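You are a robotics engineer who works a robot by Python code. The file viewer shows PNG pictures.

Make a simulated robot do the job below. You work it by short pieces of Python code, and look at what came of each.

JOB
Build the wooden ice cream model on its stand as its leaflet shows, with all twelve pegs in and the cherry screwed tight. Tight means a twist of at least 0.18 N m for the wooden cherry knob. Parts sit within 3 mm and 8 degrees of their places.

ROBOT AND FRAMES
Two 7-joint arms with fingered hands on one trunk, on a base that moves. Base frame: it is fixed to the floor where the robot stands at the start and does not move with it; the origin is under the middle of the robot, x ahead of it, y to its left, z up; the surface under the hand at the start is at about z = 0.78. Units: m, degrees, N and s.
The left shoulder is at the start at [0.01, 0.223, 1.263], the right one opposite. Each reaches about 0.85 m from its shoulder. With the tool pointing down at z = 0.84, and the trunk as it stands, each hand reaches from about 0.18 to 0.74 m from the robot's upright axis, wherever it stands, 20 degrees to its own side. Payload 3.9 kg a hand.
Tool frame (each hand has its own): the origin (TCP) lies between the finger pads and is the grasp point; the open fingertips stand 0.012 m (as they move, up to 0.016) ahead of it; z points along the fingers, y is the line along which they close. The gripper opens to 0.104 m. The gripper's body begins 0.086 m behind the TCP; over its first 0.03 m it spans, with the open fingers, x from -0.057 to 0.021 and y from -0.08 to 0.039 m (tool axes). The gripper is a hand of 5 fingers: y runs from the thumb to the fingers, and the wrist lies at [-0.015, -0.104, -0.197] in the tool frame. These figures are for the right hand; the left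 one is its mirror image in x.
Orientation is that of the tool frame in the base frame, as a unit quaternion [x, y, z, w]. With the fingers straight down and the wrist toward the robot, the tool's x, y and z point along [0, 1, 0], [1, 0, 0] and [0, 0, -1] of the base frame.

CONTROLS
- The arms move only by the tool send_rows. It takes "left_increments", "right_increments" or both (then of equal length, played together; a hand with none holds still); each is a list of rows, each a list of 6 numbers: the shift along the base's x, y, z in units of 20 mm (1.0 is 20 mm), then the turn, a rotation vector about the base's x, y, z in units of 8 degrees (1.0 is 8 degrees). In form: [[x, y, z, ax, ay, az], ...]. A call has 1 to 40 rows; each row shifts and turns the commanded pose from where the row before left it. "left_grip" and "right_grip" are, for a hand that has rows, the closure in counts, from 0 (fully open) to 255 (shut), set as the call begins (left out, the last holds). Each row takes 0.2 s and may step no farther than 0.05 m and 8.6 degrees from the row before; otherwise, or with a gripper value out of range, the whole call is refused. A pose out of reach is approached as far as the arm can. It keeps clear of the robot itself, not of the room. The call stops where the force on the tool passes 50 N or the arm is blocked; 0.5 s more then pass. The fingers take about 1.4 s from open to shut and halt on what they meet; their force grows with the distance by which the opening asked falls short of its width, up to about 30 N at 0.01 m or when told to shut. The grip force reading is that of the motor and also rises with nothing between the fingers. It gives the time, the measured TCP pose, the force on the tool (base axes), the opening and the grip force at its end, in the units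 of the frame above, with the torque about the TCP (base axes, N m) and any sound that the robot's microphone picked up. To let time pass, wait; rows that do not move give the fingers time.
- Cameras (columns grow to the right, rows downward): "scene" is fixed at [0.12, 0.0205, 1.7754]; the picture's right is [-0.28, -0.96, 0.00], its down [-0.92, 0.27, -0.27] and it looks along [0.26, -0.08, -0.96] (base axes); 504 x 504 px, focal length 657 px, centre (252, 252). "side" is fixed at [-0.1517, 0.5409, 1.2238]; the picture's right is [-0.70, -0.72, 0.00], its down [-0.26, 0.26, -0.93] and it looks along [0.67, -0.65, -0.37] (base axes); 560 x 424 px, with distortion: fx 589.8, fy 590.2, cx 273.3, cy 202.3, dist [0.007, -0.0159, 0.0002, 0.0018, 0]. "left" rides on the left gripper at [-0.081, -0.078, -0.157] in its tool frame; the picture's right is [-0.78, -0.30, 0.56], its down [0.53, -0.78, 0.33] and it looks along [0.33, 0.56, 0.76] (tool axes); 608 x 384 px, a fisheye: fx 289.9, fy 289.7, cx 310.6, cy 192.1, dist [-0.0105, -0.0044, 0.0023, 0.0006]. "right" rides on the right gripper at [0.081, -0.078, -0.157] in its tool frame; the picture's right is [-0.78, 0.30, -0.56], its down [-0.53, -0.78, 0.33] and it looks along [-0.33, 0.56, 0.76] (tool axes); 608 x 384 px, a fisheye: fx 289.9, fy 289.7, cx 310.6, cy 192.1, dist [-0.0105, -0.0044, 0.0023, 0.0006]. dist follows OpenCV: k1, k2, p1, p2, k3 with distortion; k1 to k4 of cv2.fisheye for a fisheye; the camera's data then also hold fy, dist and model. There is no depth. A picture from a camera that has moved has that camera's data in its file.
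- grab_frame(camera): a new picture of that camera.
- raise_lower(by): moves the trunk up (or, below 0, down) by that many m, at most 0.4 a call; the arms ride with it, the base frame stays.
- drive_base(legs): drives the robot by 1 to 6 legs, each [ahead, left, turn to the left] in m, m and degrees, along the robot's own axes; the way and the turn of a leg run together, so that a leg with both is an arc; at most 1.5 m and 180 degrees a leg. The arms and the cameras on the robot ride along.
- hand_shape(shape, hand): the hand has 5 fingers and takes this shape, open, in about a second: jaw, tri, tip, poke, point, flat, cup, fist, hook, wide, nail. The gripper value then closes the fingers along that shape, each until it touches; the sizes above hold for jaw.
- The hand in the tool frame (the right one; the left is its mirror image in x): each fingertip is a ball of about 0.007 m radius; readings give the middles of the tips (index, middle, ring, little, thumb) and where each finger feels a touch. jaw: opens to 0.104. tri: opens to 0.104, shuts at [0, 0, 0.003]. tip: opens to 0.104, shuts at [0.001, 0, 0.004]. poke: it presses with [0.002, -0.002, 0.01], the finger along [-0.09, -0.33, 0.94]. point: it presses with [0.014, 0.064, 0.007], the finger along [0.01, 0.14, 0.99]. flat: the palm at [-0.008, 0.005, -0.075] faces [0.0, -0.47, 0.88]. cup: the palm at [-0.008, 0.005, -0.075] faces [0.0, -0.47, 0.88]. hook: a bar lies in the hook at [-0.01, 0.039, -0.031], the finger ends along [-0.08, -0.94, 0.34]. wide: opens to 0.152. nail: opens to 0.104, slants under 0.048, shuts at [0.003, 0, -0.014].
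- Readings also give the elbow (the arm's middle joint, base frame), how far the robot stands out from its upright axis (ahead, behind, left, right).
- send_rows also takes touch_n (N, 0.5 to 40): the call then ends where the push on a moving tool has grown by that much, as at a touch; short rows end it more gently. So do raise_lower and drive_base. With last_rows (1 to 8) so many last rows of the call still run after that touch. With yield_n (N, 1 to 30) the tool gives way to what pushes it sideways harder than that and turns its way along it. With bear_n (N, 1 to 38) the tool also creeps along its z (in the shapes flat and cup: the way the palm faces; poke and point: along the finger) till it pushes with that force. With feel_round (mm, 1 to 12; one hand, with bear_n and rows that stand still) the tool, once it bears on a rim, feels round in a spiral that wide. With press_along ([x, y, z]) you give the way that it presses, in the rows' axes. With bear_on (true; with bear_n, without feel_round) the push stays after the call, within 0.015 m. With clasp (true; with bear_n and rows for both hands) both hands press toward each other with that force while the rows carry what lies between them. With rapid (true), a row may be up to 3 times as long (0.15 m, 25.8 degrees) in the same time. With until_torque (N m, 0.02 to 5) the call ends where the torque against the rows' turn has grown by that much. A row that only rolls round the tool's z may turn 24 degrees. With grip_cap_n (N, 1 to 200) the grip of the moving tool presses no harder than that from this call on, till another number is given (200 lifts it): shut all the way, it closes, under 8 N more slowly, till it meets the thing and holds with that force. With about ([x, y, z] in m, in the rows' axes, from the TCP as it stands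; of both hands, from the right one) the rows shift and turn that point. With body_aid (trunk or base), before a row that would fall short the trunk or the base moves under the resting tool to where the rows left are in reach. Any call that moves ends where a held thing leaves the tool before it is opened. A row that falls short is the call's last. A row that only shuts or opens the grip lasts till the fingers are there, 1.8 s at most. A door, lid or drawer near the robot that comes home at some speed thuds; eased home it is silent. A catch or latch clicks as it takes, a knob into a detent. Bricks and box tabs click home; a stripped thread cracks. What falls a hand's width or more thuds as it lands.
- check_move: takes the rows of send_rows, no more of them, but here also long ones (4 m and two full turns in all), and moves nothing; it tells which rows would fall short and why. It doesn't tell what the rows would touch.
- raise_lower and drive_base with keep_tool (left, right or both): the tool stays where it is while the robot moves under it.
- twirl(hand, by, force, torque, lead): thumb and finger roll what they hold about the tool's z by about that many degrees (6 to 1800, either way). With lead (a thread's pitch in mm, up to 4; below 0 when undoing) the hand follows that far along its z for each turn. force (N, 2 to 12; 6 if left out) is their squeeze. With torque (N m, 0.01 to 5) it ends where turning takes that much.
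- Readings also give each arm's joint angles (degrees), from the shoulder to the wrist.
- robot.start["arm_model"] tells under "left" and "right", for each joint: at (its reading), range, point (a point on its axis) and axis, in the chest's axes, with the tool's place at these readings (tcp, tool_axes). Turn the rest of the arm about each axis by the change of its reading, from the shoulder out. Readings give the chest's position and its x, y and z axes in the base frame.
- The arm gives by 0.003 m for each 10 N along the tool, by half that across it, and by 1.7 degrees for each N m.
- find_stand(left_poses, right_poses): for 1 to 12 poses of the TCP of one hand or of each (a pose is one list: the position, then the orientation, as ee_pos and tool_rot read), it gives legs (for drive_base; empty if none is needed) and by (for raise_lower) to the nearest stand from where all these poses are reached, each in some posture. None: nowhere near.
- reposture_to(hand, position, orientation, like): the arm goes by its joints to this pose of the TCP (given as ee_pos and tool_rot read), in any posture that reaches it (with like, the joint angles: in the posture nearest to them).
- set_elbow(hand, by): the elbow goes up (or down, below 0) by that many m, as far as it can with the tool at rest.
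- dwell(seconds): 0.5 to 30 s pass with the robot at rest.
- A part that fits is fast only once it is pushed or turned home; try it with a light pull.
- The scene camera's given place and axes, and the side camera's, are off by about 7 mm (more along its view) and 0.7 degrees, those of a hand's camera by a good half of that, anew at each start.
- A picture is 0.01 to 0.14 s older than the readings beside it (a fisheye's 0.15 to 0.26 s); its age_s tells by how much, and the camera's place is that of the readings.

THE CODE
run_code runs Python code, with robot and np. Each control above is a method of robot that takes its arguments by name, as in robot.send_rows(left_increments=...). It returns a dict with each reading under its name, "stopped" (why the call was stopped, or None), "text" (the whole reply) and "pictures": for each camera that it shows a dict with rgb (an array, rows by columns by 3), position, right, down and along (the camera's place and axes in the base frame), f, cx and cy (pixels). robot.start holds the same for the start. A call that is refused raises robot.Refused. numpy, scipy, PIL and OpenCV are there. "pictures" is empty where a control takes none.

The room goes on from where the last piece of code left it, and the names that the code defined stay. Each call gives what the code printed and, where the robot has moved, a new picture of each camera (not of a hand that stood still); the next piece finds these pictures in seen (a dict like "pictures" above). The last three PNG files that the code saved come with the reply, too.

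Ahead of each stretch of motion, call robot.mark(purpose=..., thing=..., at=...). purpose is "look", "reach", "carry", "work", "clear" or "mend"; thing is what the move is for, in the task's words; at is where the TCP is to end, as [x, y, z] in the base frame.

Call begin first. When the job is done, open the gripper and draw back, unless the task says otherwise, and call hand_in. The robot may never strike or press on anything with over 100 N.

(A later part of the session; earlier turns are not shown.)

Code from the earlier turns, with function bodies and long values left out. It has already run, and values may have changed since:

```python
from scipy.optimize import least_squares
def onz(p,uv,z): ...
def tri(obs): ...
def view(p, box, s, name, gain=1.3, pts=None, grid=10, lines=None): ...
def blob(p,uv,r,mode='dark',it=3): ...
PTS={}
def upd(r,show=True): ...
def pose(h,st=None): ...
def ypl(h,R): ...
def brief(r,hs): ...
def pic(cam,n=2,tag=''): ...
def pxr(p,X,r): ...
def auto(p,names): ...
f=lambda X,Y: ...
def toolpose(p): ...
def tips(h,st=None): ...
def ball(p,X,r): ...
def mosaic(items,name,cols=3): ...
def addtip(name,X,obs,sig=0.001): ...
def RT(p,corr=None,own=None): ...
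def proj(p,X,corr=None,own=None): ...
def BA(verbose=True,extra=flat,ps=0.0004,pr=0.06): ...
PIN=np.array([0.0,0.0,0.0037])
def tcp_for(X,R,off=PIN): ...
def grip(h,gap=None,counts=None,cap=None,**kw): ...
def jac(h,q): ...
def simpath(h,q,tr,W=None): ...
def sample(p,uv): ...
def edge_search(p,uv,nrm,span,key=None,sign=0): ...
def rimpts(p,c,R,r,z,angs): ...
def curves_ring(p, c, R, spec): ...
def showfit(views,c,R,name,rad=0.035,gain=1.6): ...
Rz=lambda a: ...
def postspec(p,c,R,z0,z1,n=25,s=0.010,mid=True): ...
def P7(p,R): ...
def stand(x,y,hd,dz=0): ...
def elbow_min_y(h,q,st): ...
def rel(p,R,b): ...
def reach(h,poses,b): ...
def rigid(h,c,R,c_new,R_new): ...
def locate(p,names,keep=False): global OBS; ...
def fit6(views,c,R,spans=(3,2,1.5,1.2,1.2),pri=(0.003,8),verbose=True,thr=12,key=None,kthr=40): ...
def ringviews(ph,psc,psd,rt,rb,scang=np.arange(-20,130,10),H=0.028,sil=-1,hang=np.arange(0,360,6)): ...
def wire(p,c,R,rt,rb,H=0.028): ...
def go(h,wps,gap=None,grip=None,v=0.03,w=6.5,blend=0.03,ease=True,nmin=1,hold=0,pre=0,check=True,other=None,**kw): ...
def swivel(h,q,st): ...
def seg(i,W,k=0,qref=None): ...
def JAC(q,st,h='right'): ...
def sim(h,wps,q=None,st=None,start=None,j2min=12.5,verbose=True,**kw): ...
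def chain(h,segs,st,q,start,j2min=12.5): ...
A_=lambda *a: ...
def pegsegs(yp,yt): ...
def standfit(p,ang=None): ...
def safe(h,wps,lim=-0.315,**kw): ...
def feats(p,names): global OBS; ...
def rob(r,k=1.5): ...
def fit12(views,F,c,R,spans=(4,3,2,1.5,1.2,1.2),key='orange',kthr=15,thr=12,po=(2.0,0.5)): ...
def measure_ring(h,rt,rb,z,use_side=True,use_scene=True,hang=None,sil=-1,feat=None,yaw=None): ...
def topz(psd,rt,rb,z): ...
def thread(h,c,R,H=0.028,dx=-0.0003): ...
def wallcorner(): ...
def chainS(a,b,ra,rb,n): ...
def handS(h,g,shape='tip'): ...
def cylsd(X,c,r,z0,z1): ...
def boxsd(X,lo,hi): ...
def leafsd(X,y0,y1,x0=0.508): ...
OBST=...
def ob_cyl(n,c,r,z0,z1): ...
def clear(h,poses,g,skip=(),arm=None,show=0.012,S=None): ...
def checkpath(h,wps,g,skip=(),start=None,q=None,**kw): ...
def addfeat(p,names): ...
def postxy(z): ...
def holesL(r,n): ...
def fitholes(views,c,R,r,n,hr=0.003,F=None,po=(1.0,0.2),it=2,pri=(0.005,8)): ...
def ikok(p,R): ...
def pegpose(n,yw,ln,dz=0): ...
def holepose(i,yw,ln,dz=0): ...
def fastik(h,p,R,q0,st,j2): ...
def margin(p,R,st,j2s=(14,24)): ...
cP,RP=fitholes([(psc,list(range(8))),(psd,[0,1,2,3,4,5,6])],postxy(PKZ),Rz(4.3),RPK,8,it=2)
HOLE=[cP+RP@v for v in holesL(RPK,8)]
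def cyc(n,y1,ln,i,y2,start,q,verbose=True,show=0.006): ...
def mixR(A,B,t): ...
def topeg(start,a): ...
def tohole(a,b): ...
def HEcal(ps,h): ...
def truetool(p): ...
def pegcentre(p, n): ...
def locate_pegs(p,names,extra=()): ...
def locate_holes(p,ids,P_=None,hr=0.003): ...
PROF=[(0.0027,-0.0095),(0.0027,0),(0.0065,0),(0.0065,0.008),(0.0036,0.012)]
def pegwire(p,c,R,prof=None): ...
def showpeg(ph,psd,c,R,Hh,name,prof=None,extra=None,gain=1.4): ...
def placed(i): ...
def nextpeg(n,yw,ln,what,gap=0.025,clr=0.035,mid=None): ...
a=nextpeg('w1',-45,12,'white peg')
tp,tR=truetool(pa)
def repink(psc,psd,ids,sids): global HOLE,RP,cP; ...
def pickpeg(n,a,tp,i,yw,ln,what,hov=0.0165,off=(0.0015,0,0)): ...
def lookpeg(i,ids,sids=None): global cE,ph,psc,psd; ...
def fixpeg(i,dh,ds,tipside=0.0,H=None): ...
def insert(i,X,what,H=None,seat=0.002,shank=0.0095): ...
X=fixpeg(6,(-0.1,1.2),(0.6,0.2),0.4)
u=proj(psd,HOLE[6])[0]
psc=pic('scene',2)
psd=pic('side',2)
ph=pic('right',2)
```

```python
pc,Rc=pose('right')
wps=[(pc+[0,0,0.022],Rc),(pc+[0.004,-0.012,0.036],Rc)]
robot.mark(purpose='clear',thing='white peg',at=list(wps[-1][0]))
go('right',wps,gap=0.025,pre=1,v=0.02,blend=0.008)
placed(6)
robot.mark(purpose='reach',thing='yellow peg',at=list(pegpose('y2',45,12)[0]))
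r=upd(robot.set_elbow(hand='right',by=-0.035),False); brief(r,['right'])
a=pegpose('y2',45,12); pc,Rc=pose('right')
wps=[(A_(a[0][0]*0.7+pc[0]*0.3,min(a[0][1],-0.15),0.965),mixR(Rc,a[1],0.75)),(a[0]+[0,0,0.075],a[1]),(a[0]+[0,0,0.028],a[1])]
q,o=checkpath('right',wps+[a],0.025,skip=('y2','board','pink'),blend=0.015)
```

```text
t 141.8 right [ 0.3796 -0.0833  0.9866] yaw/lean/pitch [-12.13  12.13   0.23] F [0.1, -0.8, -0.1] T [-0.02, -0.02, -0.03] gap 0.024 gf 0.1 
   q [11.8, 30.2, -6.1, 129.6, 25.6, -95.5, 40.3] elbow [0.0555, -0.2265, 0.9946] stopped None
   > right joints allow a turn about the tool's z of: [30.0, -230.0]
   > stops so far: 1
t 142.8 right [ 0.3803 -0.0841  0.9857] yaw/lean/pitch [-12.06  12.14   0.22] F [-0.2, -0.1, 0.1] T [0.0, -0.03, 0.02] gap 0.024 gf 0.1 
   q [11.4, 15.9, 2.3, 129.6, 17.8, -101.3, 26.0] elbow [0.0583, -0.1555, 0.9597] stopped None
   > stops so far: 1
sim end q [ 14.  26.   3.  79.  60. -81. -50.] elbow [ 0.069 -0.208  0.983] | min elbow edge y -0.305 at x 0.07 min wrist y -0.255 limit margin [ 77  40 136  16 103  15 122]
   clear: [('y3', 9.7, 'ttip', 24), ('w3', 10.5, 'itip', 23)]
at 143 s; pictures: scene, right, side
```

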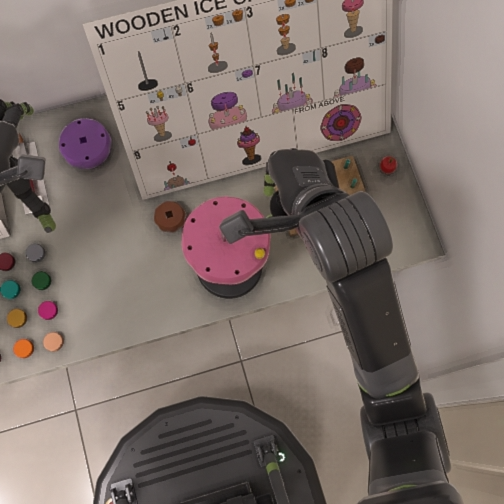

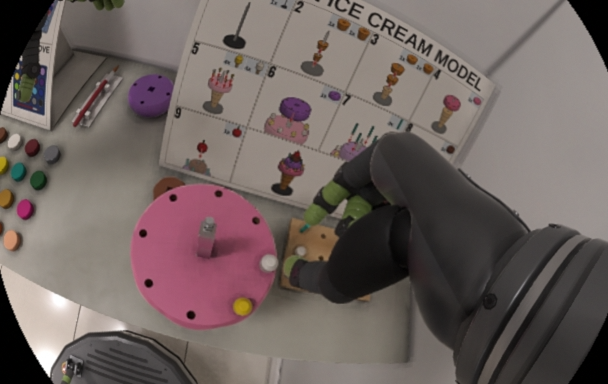

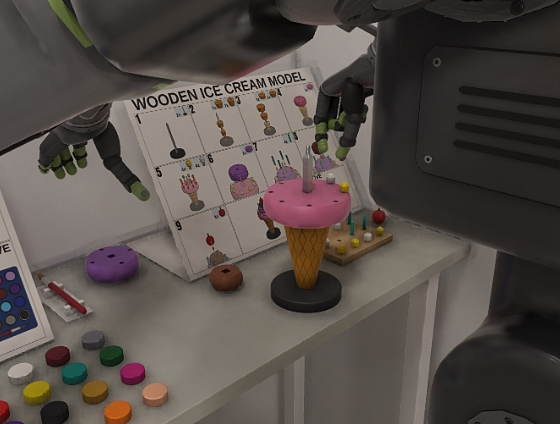

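```python
go('right',wps,gap=0.025,v=0.028,blend=0.015,hold=3)
pa=pic('right',3); psc=pic('scene',2); psd=pic('side',3)
rem=['y2','y3','y4','w2','w3','w4']
view(pa,(200,130,440,370),4,'a.png',1.3,pts=proj(pa,np.array([PTS[n] for n in rem])),grid=20)
view(psc,(150,160,310,320),5,'b.png',1.3,pts=proj(psc,np.array(HOLE)),grid=20)
```

```text
t 146.0 right [ 0.4012 -0.1412  0.8334] yaw/lean/pitch [44.92 12.31  0.01] F [-1.1, 1.0, 0.3] T [0.0, -0.05, 0.0] gap 0.024 gf 0.0 
   q [14.4, 26.3, 4.4, 84.1, 60.0, -84.9, -45.7] elbow [0.068, -0.2121, 0.9853] stopped None
   > left_mean force: [0.3, -0.03, -0.32]
   > right_mean force: [0.01, 0.16, -0.02]
   > right joints allow a turn about the tool's z of: [240.0, -130.0]
   > stops so far: 1
at 146 s; pictures: scene, right, side, a.png, b.png
```

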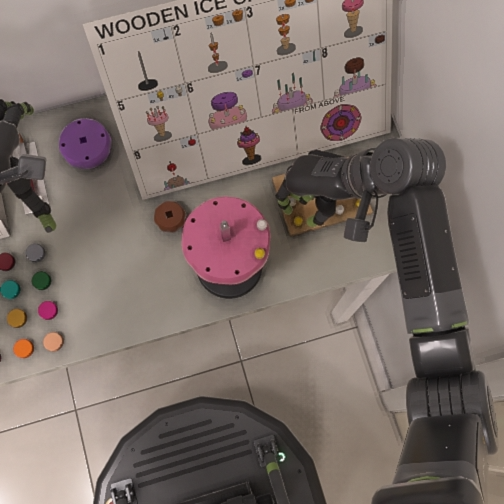

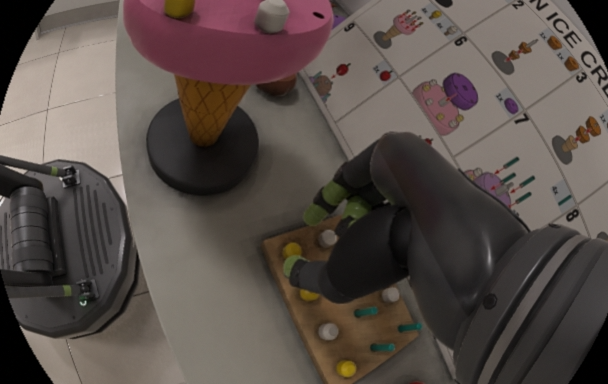

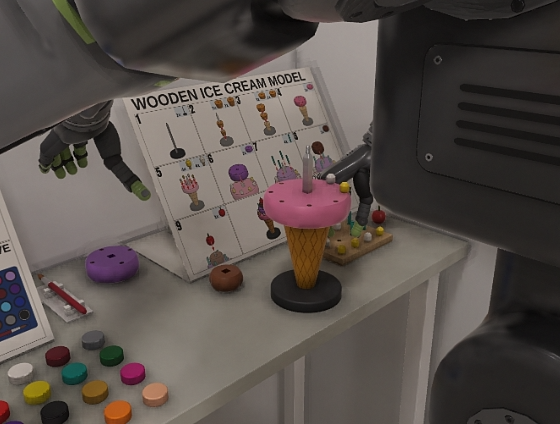

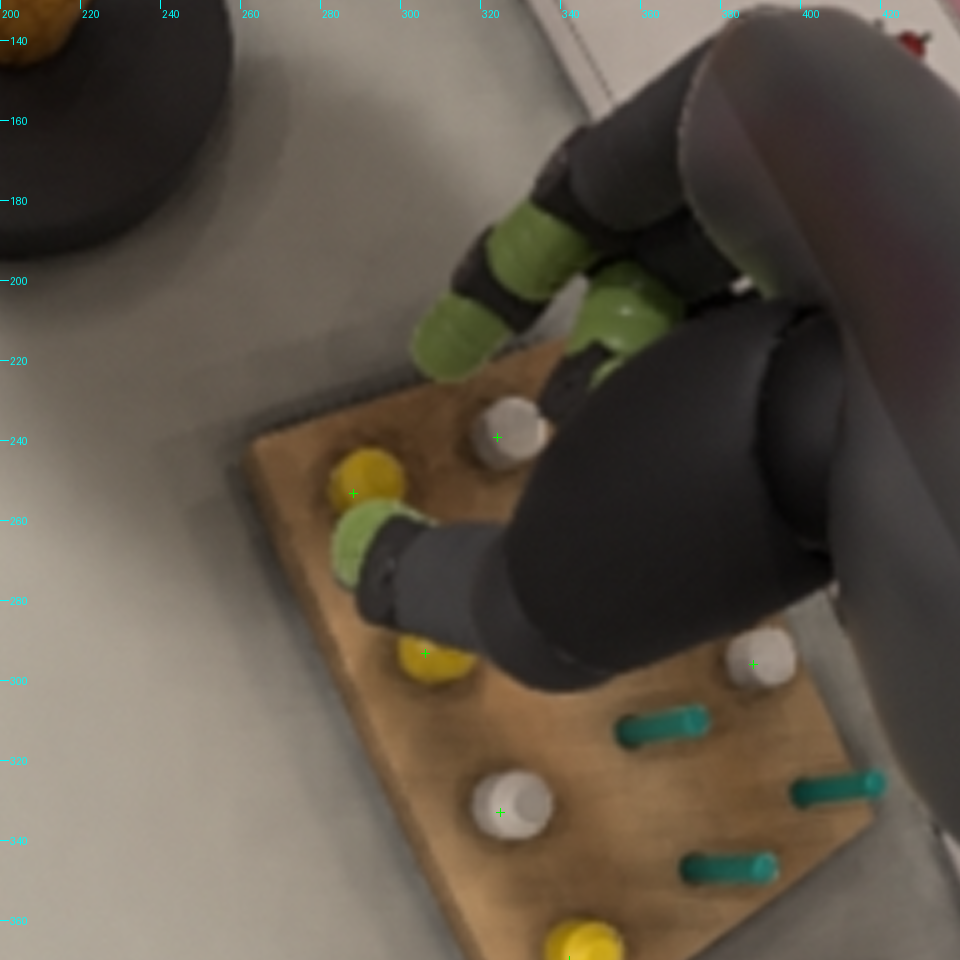

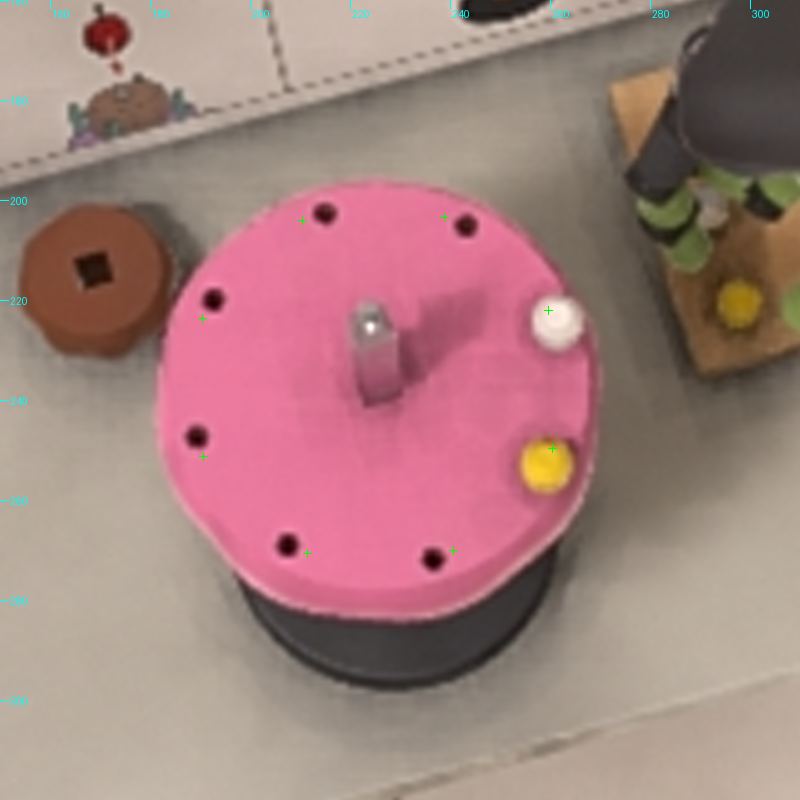

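```python
RP=Rz(-6.5)@RP
repink(psc,psd,[0,1,2,3,4,7],[1,2,3,4])
for i in (5,6): placed(i)
U=locate_pegs(pa,['w2','w3','w4','y4']); tp,tR=truetool(pa); print(tp-pose('right')[0],ypl('right',tR))
view(pa,(260,210,440,384),5,'a.png',1.3,pts=np.vstack([proj(pa,np.array([PTS[n] for n in rem+['g2','g3','g4']]))]),grid=20)
```

```text
c [ 0.3675 -0.0189  0.9392] yaw,tiltY,tiltX [ 0.94 -0.22  0.37] sd [0.14 0.1  0.29 0.4  0.24 0.13] own [0. 0. 0. 0. 0. 0.] err [[0.0, 0.0, 0.0, 0.1, 0.1, 0.0], [0.1, 0.1, 0.1, 0.0]]
own [-1.8  0.7 -1. ] [-0.11 -0.14  0.04] {'w2': 0.6, 'w3': 0.5, 'w4': 0.2, 'y4': 0.2}
[-0.0009  0.0003  0.0003] [45.0323 12.4867  0.0215]
at 146 s; pictures: a.png
```

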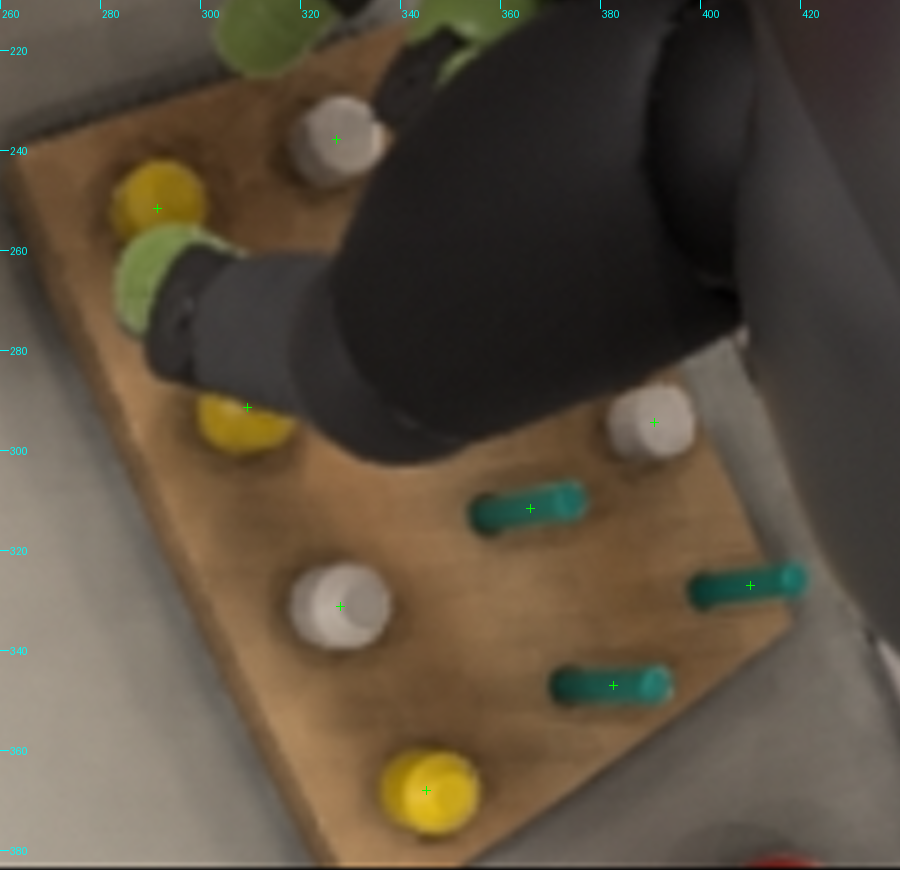

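```python
pickpeg('y2',a,tp,7,30,12,'yellow peg')
lookpeg(7,[0,1,2,3,4])
```

```text
t 147.3 right [ 0.4045 -0.1422  0.8058] yaw/lean/pitch [45.04 12.03 -0.24] F [0.5, 0.0, 1.2] T [-0.03, 0.01, 0.02] gap 0.024 gf 0.0 
   q [14.4, 25.2, 3.6, 79.2, 59.5, -81.3, -49.7] elbow [0.0684, -0.2063, 0.9848] stopped None
   > right_touch: [-, -, -, -, [-0.0052, -0.0234, 0.0122]]
   > right joints allow a turn about the tool's z of: [220.0, -90.0]
   > stops so far: 1
t 148.8 right [ 0.4036 -0.1419  0.8051] yaw/lean/pitch [45.06 11.98 -0.14] F [-1.3, -1.3, 2.4] T [-0.03, 0.02, -0.04] gap 0.0068 gf 7.9 
   q [14.5, 25.2, 3.5, 79.1, 59.4, -81.2, -49.8] elbow [0.0722, -0.2078, 0.9848] stopped None
   > left_mean force: [-0.12, -0.07, -0.03]
   > right_mean force: [-0.6, -0.34, 2.31]
   > right_touch: [[0.0027, 0.0051, 0.0036], -, -, -, [0.0002, -0.0087, 0.0046]]
   > right joints allow a turn about the tool's z of: [220.0, -90.0]
   > stops so far: 1
   tips [[0.0008, 0.01, 0.0038], [-0.0074, -0.0029, -0.053], [-0.0243, -0.0072, -0.0597], [-0.035, -0.0074, -0.0653], [0.0003, -0.0124, 0.003]]
sim end q [ 20.  22.   0. 111.  48. -95.  -8.] elbow [ 0.096 -0.189  0.984] | min elbow edge y -0.301 at x 0.08 min wrist y -0.255 limit margin [ 81  45 140  33 103  18 123]
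   clear: [('y3', 11.5, 'ttip', 0), ('w3', 11.9, 'itip', 0)]
t 151.8 right [ 0.4055 -0.0554  0.9689] yaw/lean/pitch [30.29 11.92  0.22] F [0.3, 0.8, 0.8] T [-0.02, -0.04, -0.01] gap 0.0067 gf 4.0 
   q [19.5, 22.8, -0.3, 110.9, 48.9, -95.0, -7.8] elbow [0.0975, -0.1906, 0.9888] stopped None
   > left_mean force: [-0.26, -0.19, 0.56]
   > right_mean force: [0.05, -0.09, -0.43]
   > right_touch: [[0.0016, 0.0051, 0.0046], -, -, -, [0.0017, -0.0074, 0.0041]]
   > right joints allow a turn about the tool's z of: [60.0, -180.0]
   > stops so far: 1
own [-1.2  0.   0.9] [-0.1  -0.05  0.09] {0: 0.0, 1: 0.1, 2: 0.1, 3: 0.0, 4: 0.1}
guess - hole [-0.51 -0.37 19.25]
at 152 s; pictures: scene, right, side, a.png, b.png
```

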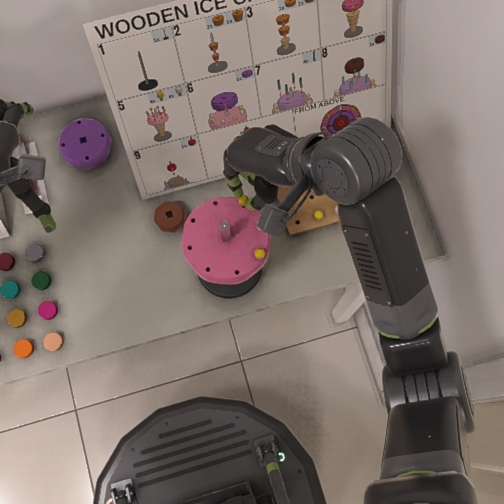

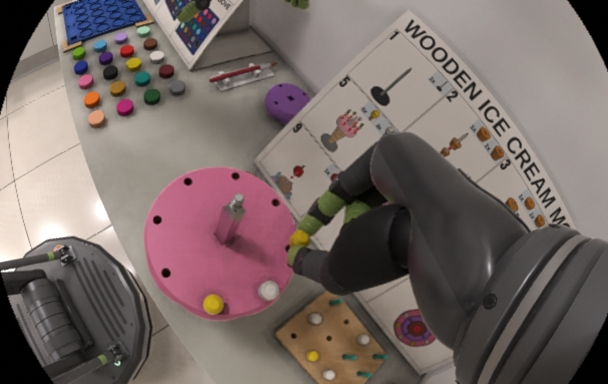

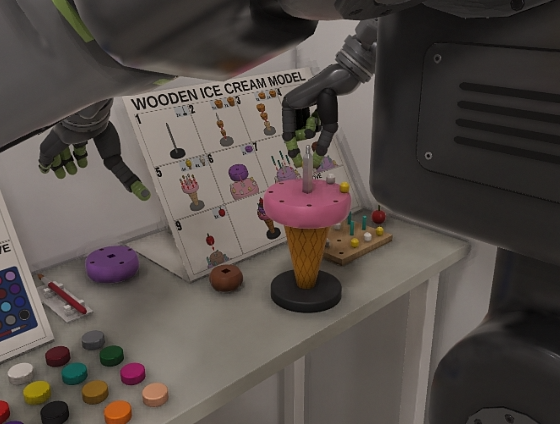

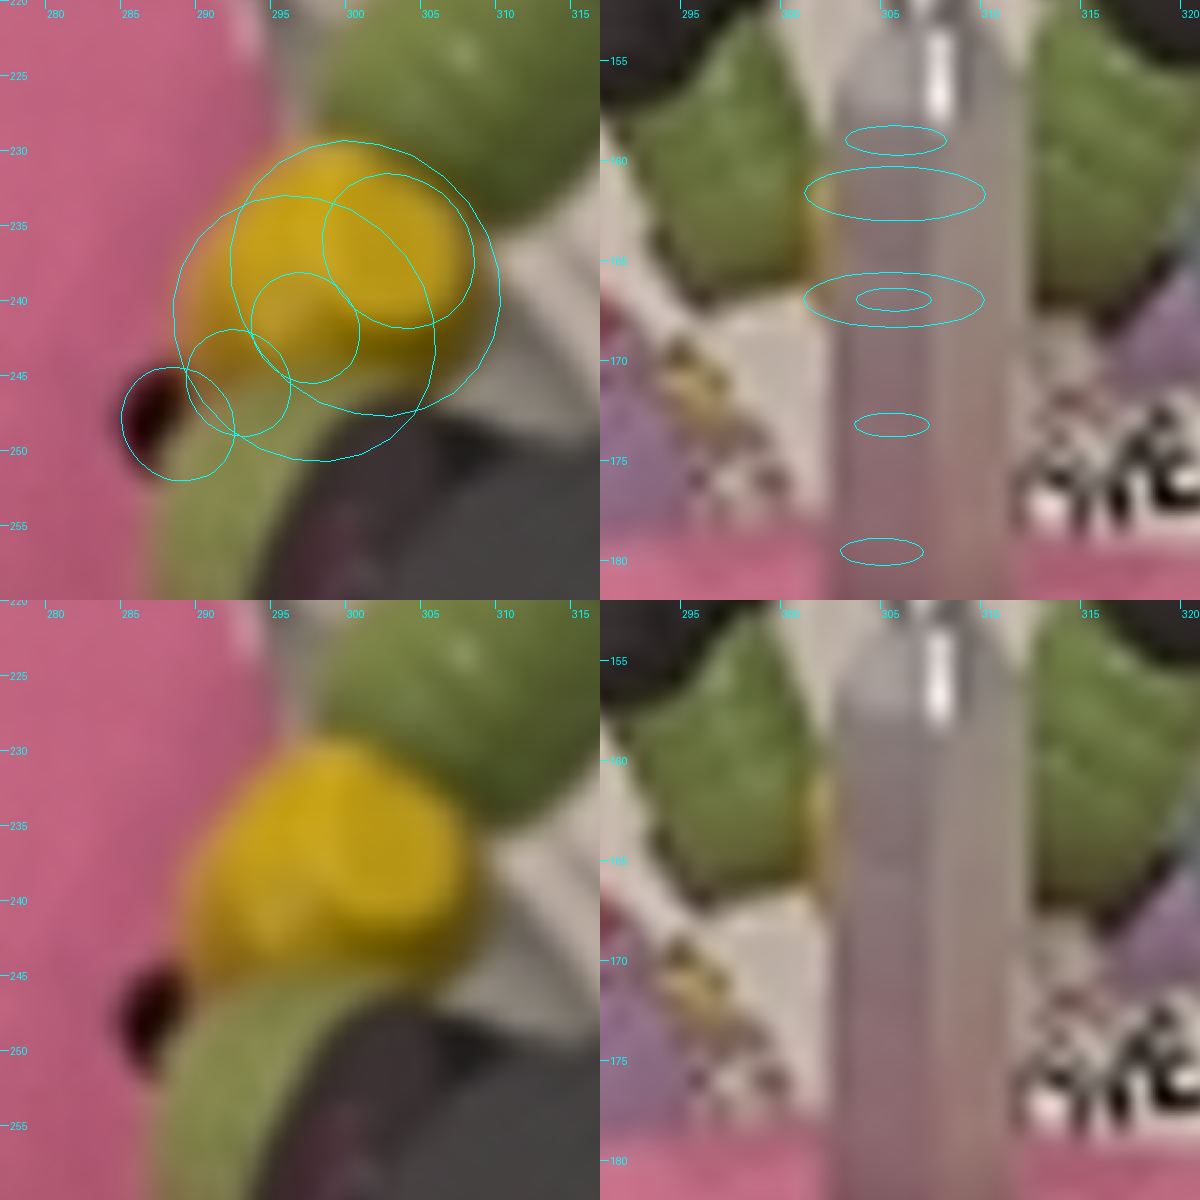

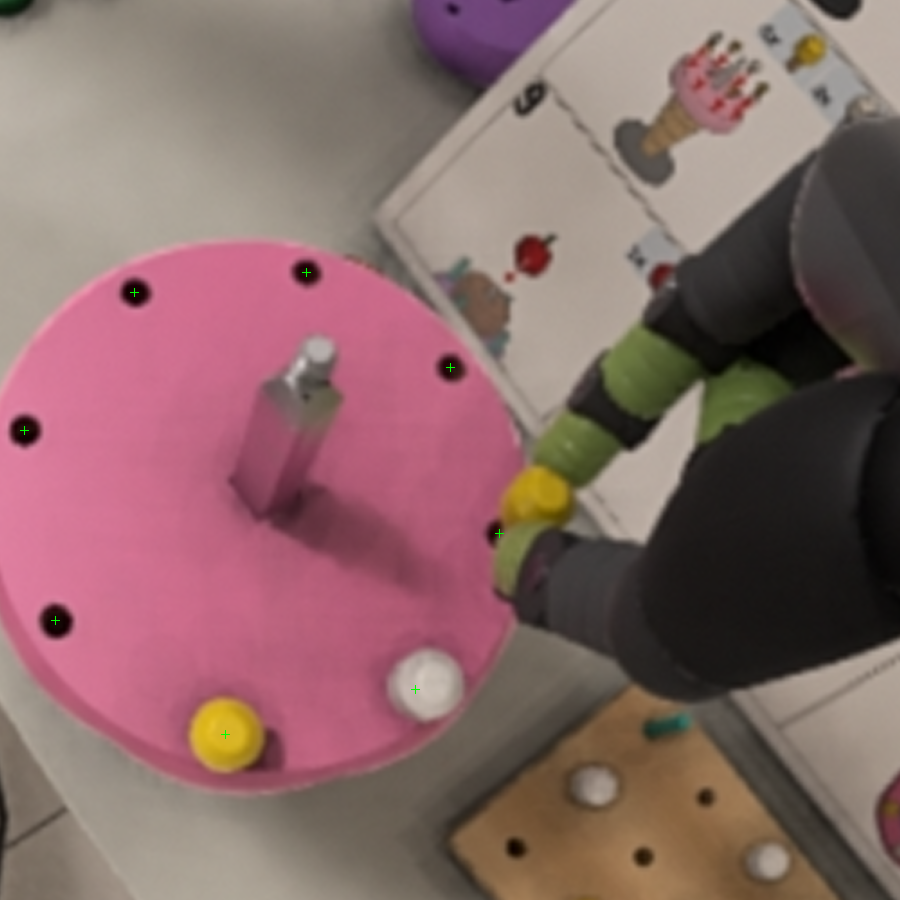

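```python
psc=pic('scene',5)
showpeg(ph,psc,cE,np.eye(3),HOLE[7],'a.png')
print(RT(ph)[1],RT(psc)[1],cE)
```

```text
[ 0.313  -0.0591  1.1401] [0.122  0.0196 1.78  ] [ 0.4031 -0.0542  0.9584]
at 152 s; pictures: a.png
```

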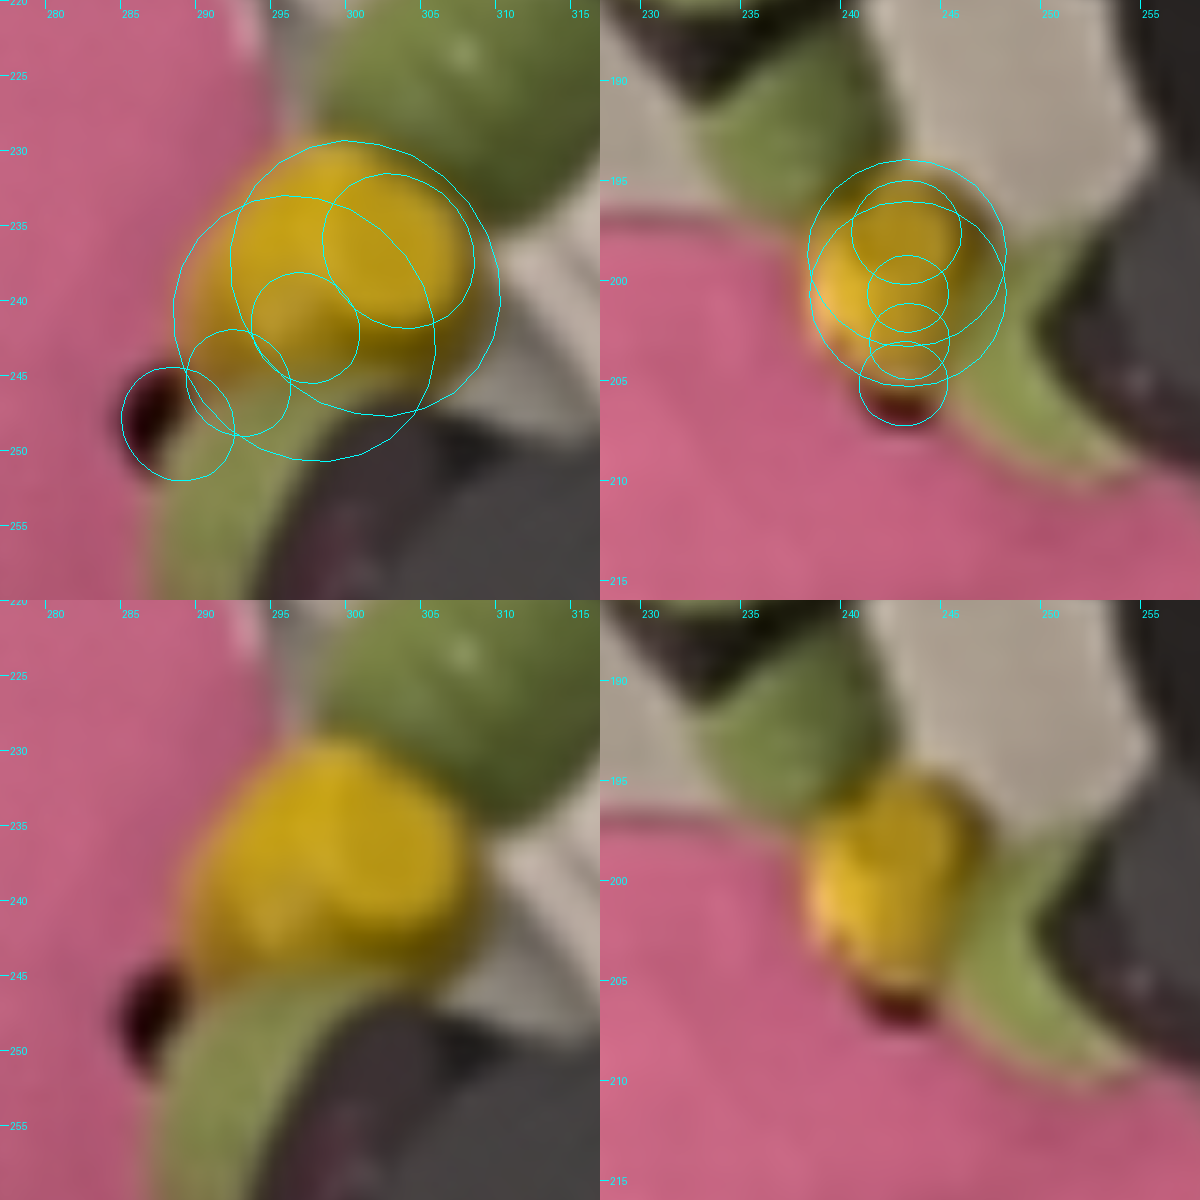

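```python
X1=onz(ph,proj(ph,cE)[0]+[-0.3,-0.3],cE[2]+0.0003); X2=onz(psc,proj(psc,cE)[0]+[-0.2,0.4],cE[2]+0.0003)
print((X1-HOLE[7])*1e3,(X2-HOLE[7])*1e3)
X=np.ravel(X1*0.7+X2*0.3)
r=insert(7,X,'yellow peg')
```

```text
[[-0.7086 -0.0832 19.546 ]] [[-1.08    0.0692 19.546 ]]
t 154.0 right [ 0.405  -0.0549  0.9521] yaw/lean/pitch [30.36 11.86  0.32] F [-0.6, -1.0, 2.1] T [-0.04, 0.03, 0.02] gap 0.0048 gf 5.8 
   q [17.8, 21.8, -0.1, 109.7, 47.7, -93.1, -9.8] elbow [0.0885, -0.185, 0.9802] stopped stopped in row 7 (right hand): the force on the tool changed by as much as was asked; the commanded pose now lies on the row's line, as far along as the tool got
   > right_touch: [[0.0012, 0.0044, 0.0052], -, -, -, [0.0003, -0.0084, 0.0057]]
   > right joints allow a turn about the tool's z of: [70.0, -180.0]
   > stops so far: 1
   > stopped in row 7 (right hand): the force on the tool changed by as much as was asked; the commanded pose now lies on the row's line, as far along as the tool got
went -16.8 of -17.5
at 154 s; pictures: scene, right, side
```

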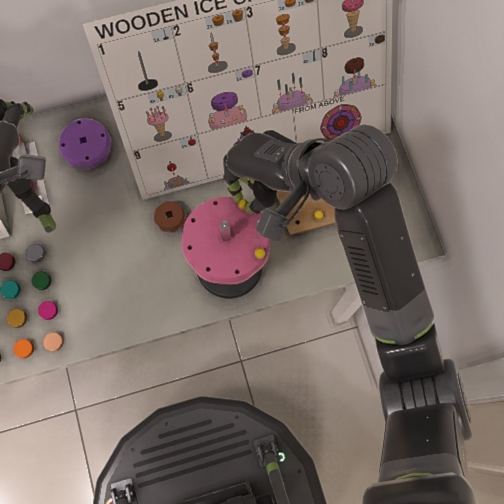

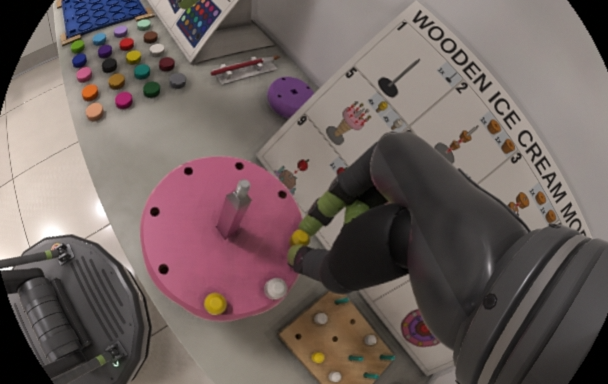

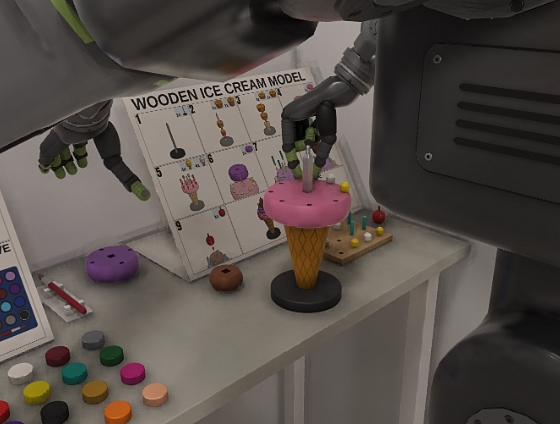

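```python
ph=pic('right',3); psc=pic('scene',4); psd=pic('side',3)
repink(psc,psd,[0,1,2,3,4],[1,2,3,4]); locate_holes(ph,[0,1,2,3,4])
showpeg(ph,psc,HOLE[7]+[0,0,0.002],np.eye(3),HOLE[7],'a.png')
def cycle(n,yw,ln,i,pyw,gap=0.025,clr=0.035,H=None):
    a=pegpose(n,yw,ln); pc,Rc=pose('right'); pre=(a[0]+[0,0,0.028],a[1])
    wps=[(pc+[0,0,clr],Rc),(A_(a[0][0]*0.7+pc[0]*0.3,min(a[0][1],-0.15),0.965),mixR(Rc,a[1],0.75)),(a[0]+[0,0,0.075],a[1]),pre]
    q,o=checkpath('right',wps+[a],gap,skip=(n,'board','pink'),blend=0.015)
    b=holepose(i,pyw,ln,0.0185); pc,Rc=a
    wps=[(pc+[0,0,0.035],Rc),(A_(pc[0],min(pc[1],-0.145),0.94),mixR(Rc,b[1],0.4))]
    if HOLE[i][1]>-0.03: wps+=[(A_(HOLE[i][0]+np.sign(HOLE[i][0]-0.368)*0.01,-0.07,1.035),mixR(Rc,b[1],0.8)),(b[0]+[0,0,0.07 if abs(HOLE[i][0]-0.368)<0.04 else 0.03],b[1])]
    else: wps+=[(b[0]+[0,-0.015,0.018],b[1])]
    wps+=[b,holepose(i,pyw,ln,0.001)]
    q,o=checkpath('right',wps,0.01,blend=0.012,skip=(n,'board','pink'),start=a,q=q)
    clear('right',[holepose(i,pyw,ln,0.001)],gap,skip=('board','pink'))
placed(7)
cycle('w3',45,12,0,48)
```

```text
c [ 0.3677 -0.0191  0.9394] yaw,tiltY,tiltX [1.06 0.01 0.62] sd [0.15 0.11 0.31 0.45 0.26 0.15] own [0. 0. 0. 0. 0. 0.] err [[0.0, 0.1, 0.1, 0.1, 0.1], [0.1, 0.1, 0.0, 0.1]]
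own [-0.7  0.8 -0.6] [-0.07 -0.04 -0.04] {0: 0.0, 1: 0.1, 2: 0.1, 3: 0.1, 4: 0.1}
sim end q [ 21.  24.   1.  70.  59. -80. -52.] elbow [ 0.104 -0.2    0.994] | min elbow edge y -0.303 at x 0.11 min wrist y -0.259 limit margin [ 84  45 142  33 103  17 120]
   clear: [('peg7', 4.7, 'ttip', 0), ('peg6', 5.2, 'ttip', 0), ('g1', 11.0, 'curled', 31)]
sim end q [ 26.  20.  -7. 100.  55. -95. -23.] elbow [ 0.128 -0.177  0.996] | min elbow edge y -0.297 at x 0.13 min wrist y -0.258 limit margin [ 87  43 140  42 102  10 121]
   clear: [('peg7', 10.1, 'thumb', 38)]
   clear: [('peg7', 6.4, 'ttip', 0)]
at 154 s; pictures: a.png
```

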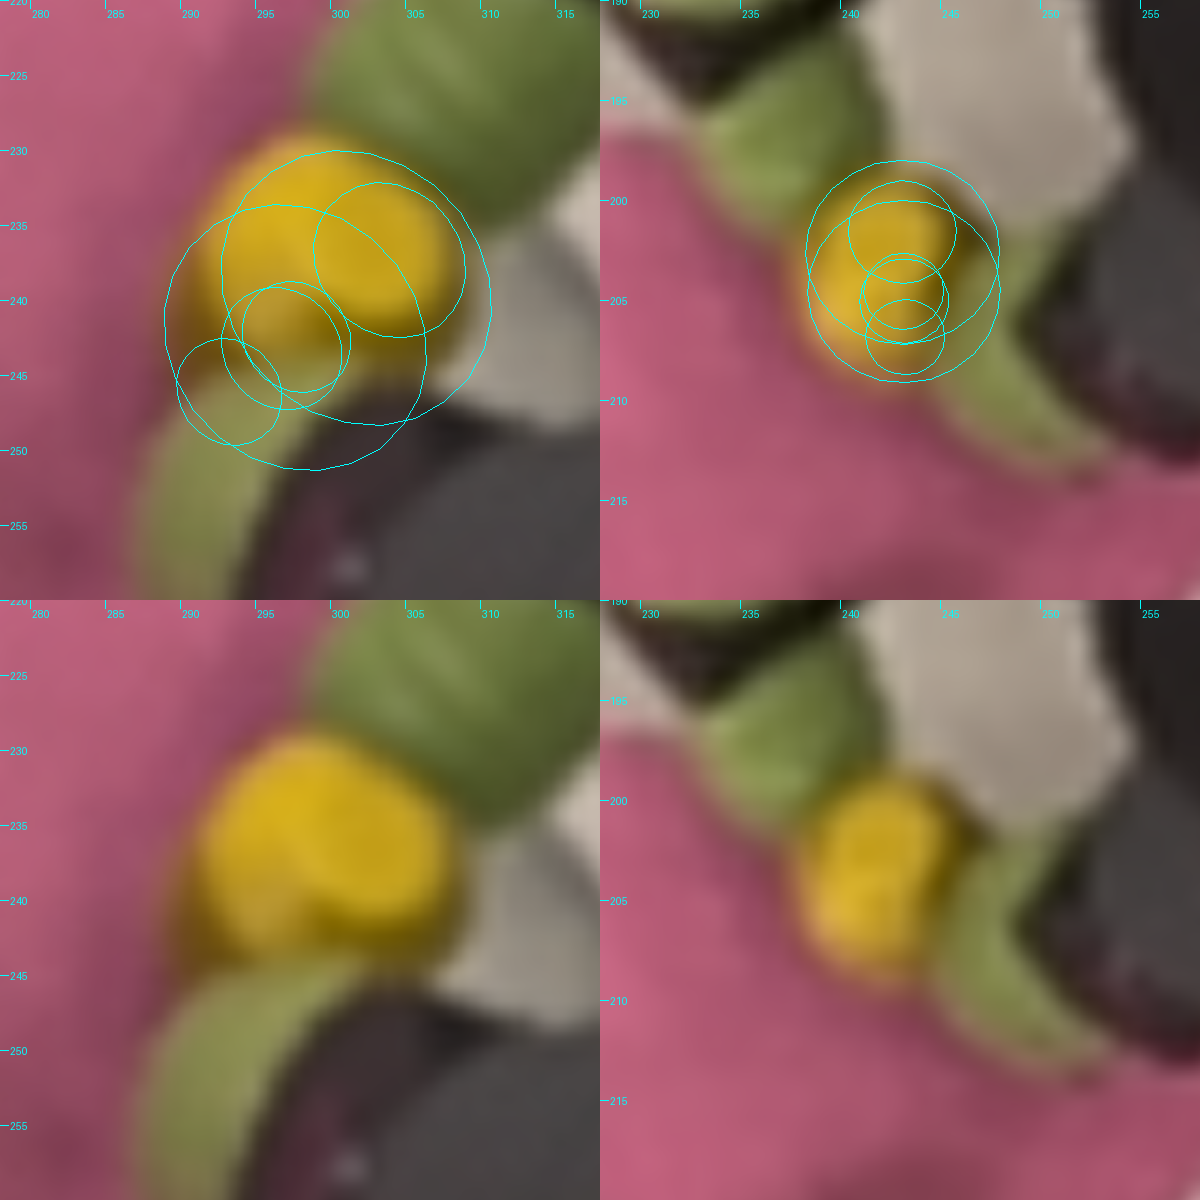

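```python
a=nextpeg('w3',45,12,'white peg',gap=0.023)
pa=pic('right',3); psc=pic('scene',2); psd=pic('side',3)
rem=['y3','y4','w2','w3','w4']
view(pa,(200,130,440,384),4,'a.png',1.3,pts=proj(pa,np.array([PTS[n] for n in rem])),grid=20)
view(psc,(150,160,310,320),5,'b.png',1.3,pts=proj(psc,np.array(HOLE)),grid=20)
```

```text
sim end q [ 21.  24.   1.  70.  59. -80. -52.] elbow [ 0.104 -0.2    0.994] | min elbow edge y -0.303 at x 0.11 min wrist y -0.259 limit margin [ 84  45 142  33 103  17 120]
   clear: [('peg7', 3.7, 'ttip', 0), ('peg6', 6.2, 'ttip', 0), ('g1', 11.0, 'curled', 31)]
t 158.2 right [ 0.4373 -0.1421  0.8317] yaw/lean/pitch [44.69 11.77 -0.19] F [-0.3, -0.6, 0.0] T [0.04, -0.01, 0.01] gap 0.0235 gf 0.2 
   q [21.1, 25.8, 1.2, 75.4, 59.4, -82.5, -47.8] elbow [0.1017, -0.2062, 0.9969] stopped None
   > left_mean force: [0.05, 0.07, 0.19]
   > right_mean force: [-0.04, -0.18, -0.05]
   > right joints allow a turn about the tool's z of: [200.0, -60.0]
   > stops so far: 1
at 158 s; pictures: scene, right, side, a.png, b.png
```

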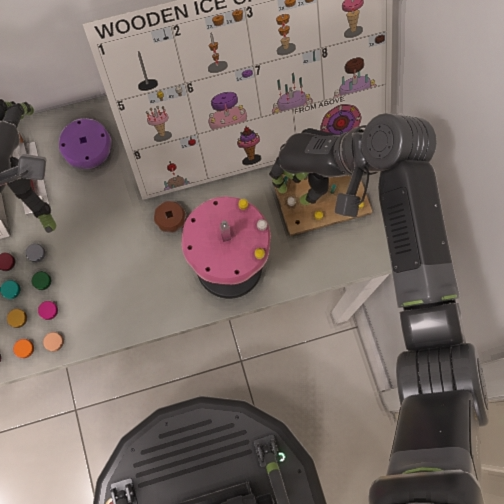

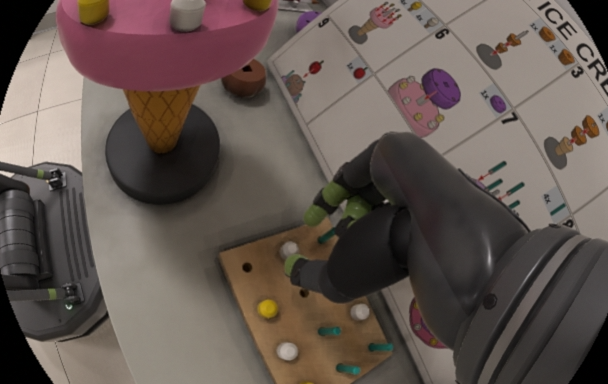

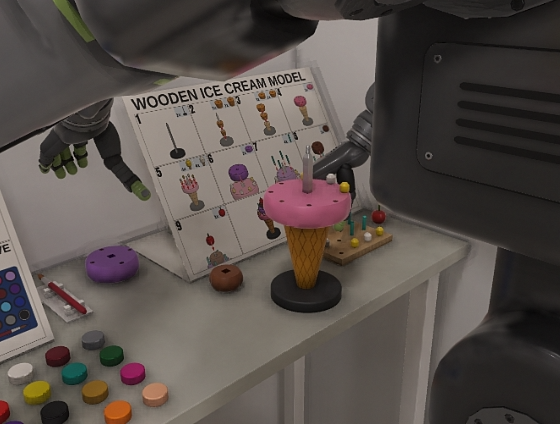

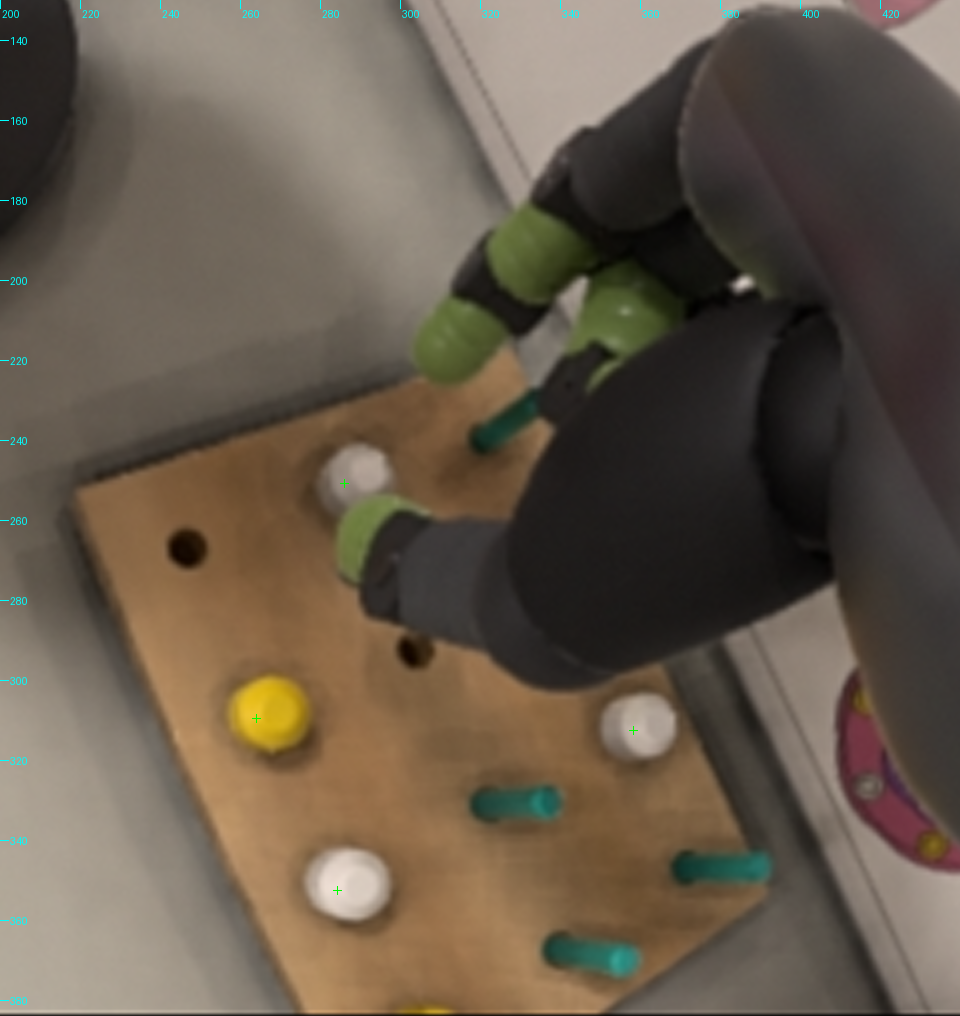

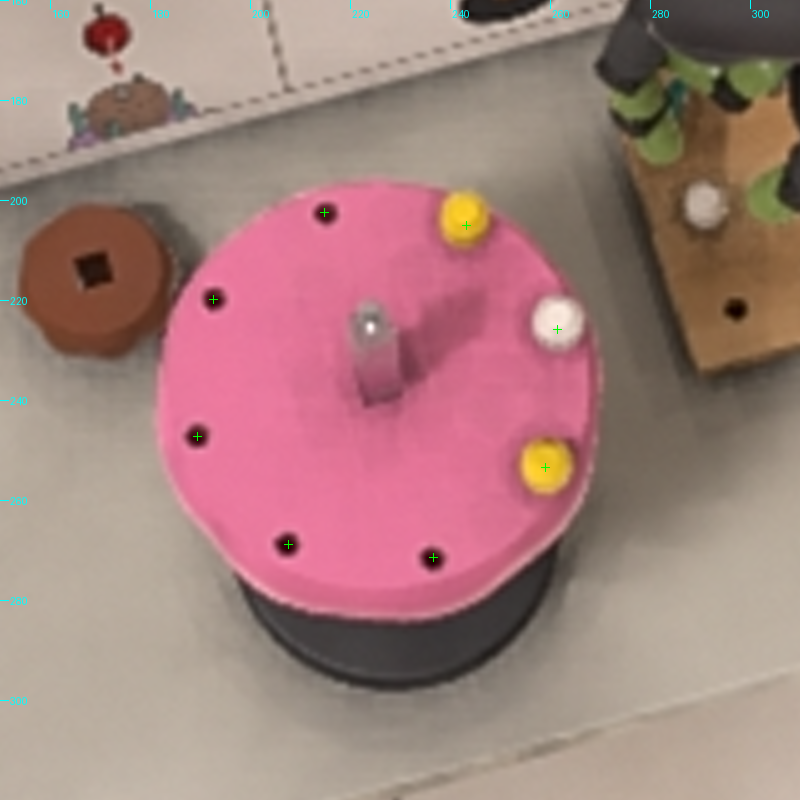

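```python
repink(psc,psd,[0,1,2,3,4],[1,2,3,4])
def locate_board(p,pegs,holes=()):
    p['own']=np.zeros(6); X=np.array([PTS[n] for n in pegs]+[[PTS[n][0],PTS[n][1],0.7915] for n in holes]); po=np.array([0.0012]*3+[np.radians(0.2)]*3); k=len(pegs)
    for it in range(3):
        U=np.array([pegcentre(p,n) for n in pegs]+[blob(p,proj(p,x)[0],pxr(p,x,0.003)+(3.5 if it==0 else 1.5),'dark',it=5) for x in X[k:]])
        q=least_squares(lambda x:np.concatenate([rob(((proj(p,X,own=x)-U)/0.4).ravel(),2),x/po]),np.zeros(6),x_scale=0.001); p['own']=q.x
    print('own',np.round(q.x[:3]*1e3,1),np.round(np.degrees(q.x[3:]),2),dict(zip(list(pegs)+list(holes),np.round(np.linalg.norm(proj(p,X)-U,axis=1),1).tolist())))
    tp,tR=truetool(p); print('true - read',np.round((tp-pose(p['cam'],p['st'])[0])*1e3,1)); return tp
tp=locate_board(pa,['y3','w2','w4'],['y2'])
assert np.linalg.norm(tp-pose('right')[0])<0.003
pickpeg('w3',a,tp,0,48,12,'white peg')
lookpeg(0,[1,2,3,4])
```

```text
c [ 0.3676 -0.019   0.9393] yaw,tiltY,tiltX [0.7  0.11 0.49] sd [0.14 0.11 0.31 0.44 0.26 0.15] own [0. 0. 0. 0. 0. 0.] err [[0.0, 0.0, 0.1, 0.1, 0.0], [0.0, 0.1, 0.0, 0.1]]
own [-1.5  0.2 -1.8] [-0.06 -0.14 -0.09] {'y3': 0.3, 'w2': 0.7, 'w4': 0.1, 'y2': 0.3}
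true - read [-0.8 -0.2  0.2]
t 159.5 right [ 0.437  -0.1401  0.8045] yaw/lean/pitch [45.07 12.3  -0.01] F [-0.3, -0.5, 1.7] T [0.02, 0.02, -0.02] gap 0.0235 gf 0.1 
   q [21.4, 24.8, 0.3, 70.5, 59.4, -80.0, -51.4] elbow [0.1049, -0.206, 0.9923] stopped None
   > right_touch: [-, -, -, -, [-0.0052, -0.0213, 0.012]]
   > right joints allow a turn about the tool's z of: [190.0, -50.0]
   > stops so far: 1
t 161.0 right [ 0.4374 -0.1402  0.8045] yaw/lean/pitch [45.07 12.3  -0.01] F [0.0, 0.2, 1.3] T [0.03, 0.01, 0.01] gap 0.0077 gf 3.2 
   q [21.4, 24.8, 0.3, 70.4, 59.4, -79.9, -51.5] elbow [0.1039, -0.2004, 0.9978] stopped None
   > left_mean force: [0.12, -0.01, -0.08]
   > right_mean force: [-0.32, -0.08, 0.92]
   > right_touch: [[0.001, 0.0066, 0.004], -, -, -, [0.0, -0.0082, 0.0055]]
   > right joints allow a turn about the tool's z of: [190.0, -50.0]
   > stops so far: 1
   tips [[0.0007, 0.0123, 0.0039], [-0.0085, -0.0028, -0.0514], [-0.0251, -0.0072, -0.061], [-0.0362, -0.0078, -0.066], [0.0001, -0.013, 0.0031]]
sim end q [ 28.  21.  -7. 101.  56. -97. -21.] elbow [ 0.136 -0.182  1.003] | min elbow edge y -0.300 at x 0.13 min wrist y -0.259 limit margin [ 88  44 140  42 101  11 121]
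   clear: ('g1', 14)
t 164.8 right [ 0.4186 -0.0209  0.9693] yaw/lean/pitch [47.82 11.77  0.11] F [-0.5, -0.3, -0.4] T [0.03, 0.02, -0.01] gap 0.0094 gf 3.4 
   q [28.2, 26.8, -12.0, 101.5, 60.7, -92.0, -17.2] elbow [0.1347, -0.2069, 1.0126] stopped None
   > left_mean force: [-0.02, 0.0, -0.32]
   > right_mean force: [0.0, -0.03, 0.19]
   > right_touch: [[0.0007, 0.0065, 0.0046], -, -, -, [0.0007, -0.0079, 0.0026]]
   > right joints allow a turn about the tool's z of: [80.0, -160.0]
   > stops so far: 1
own [-0.4  0.3 -1.7] [-0.04 -0.06 -0.01] {1: 0.1, 2: 0.1, 3: 0.1, 4: 0.0}
guess - hole [-1.39 -1.48 18.64]
at 165 s; pictures: scene, right, side, a.png, b.png
```

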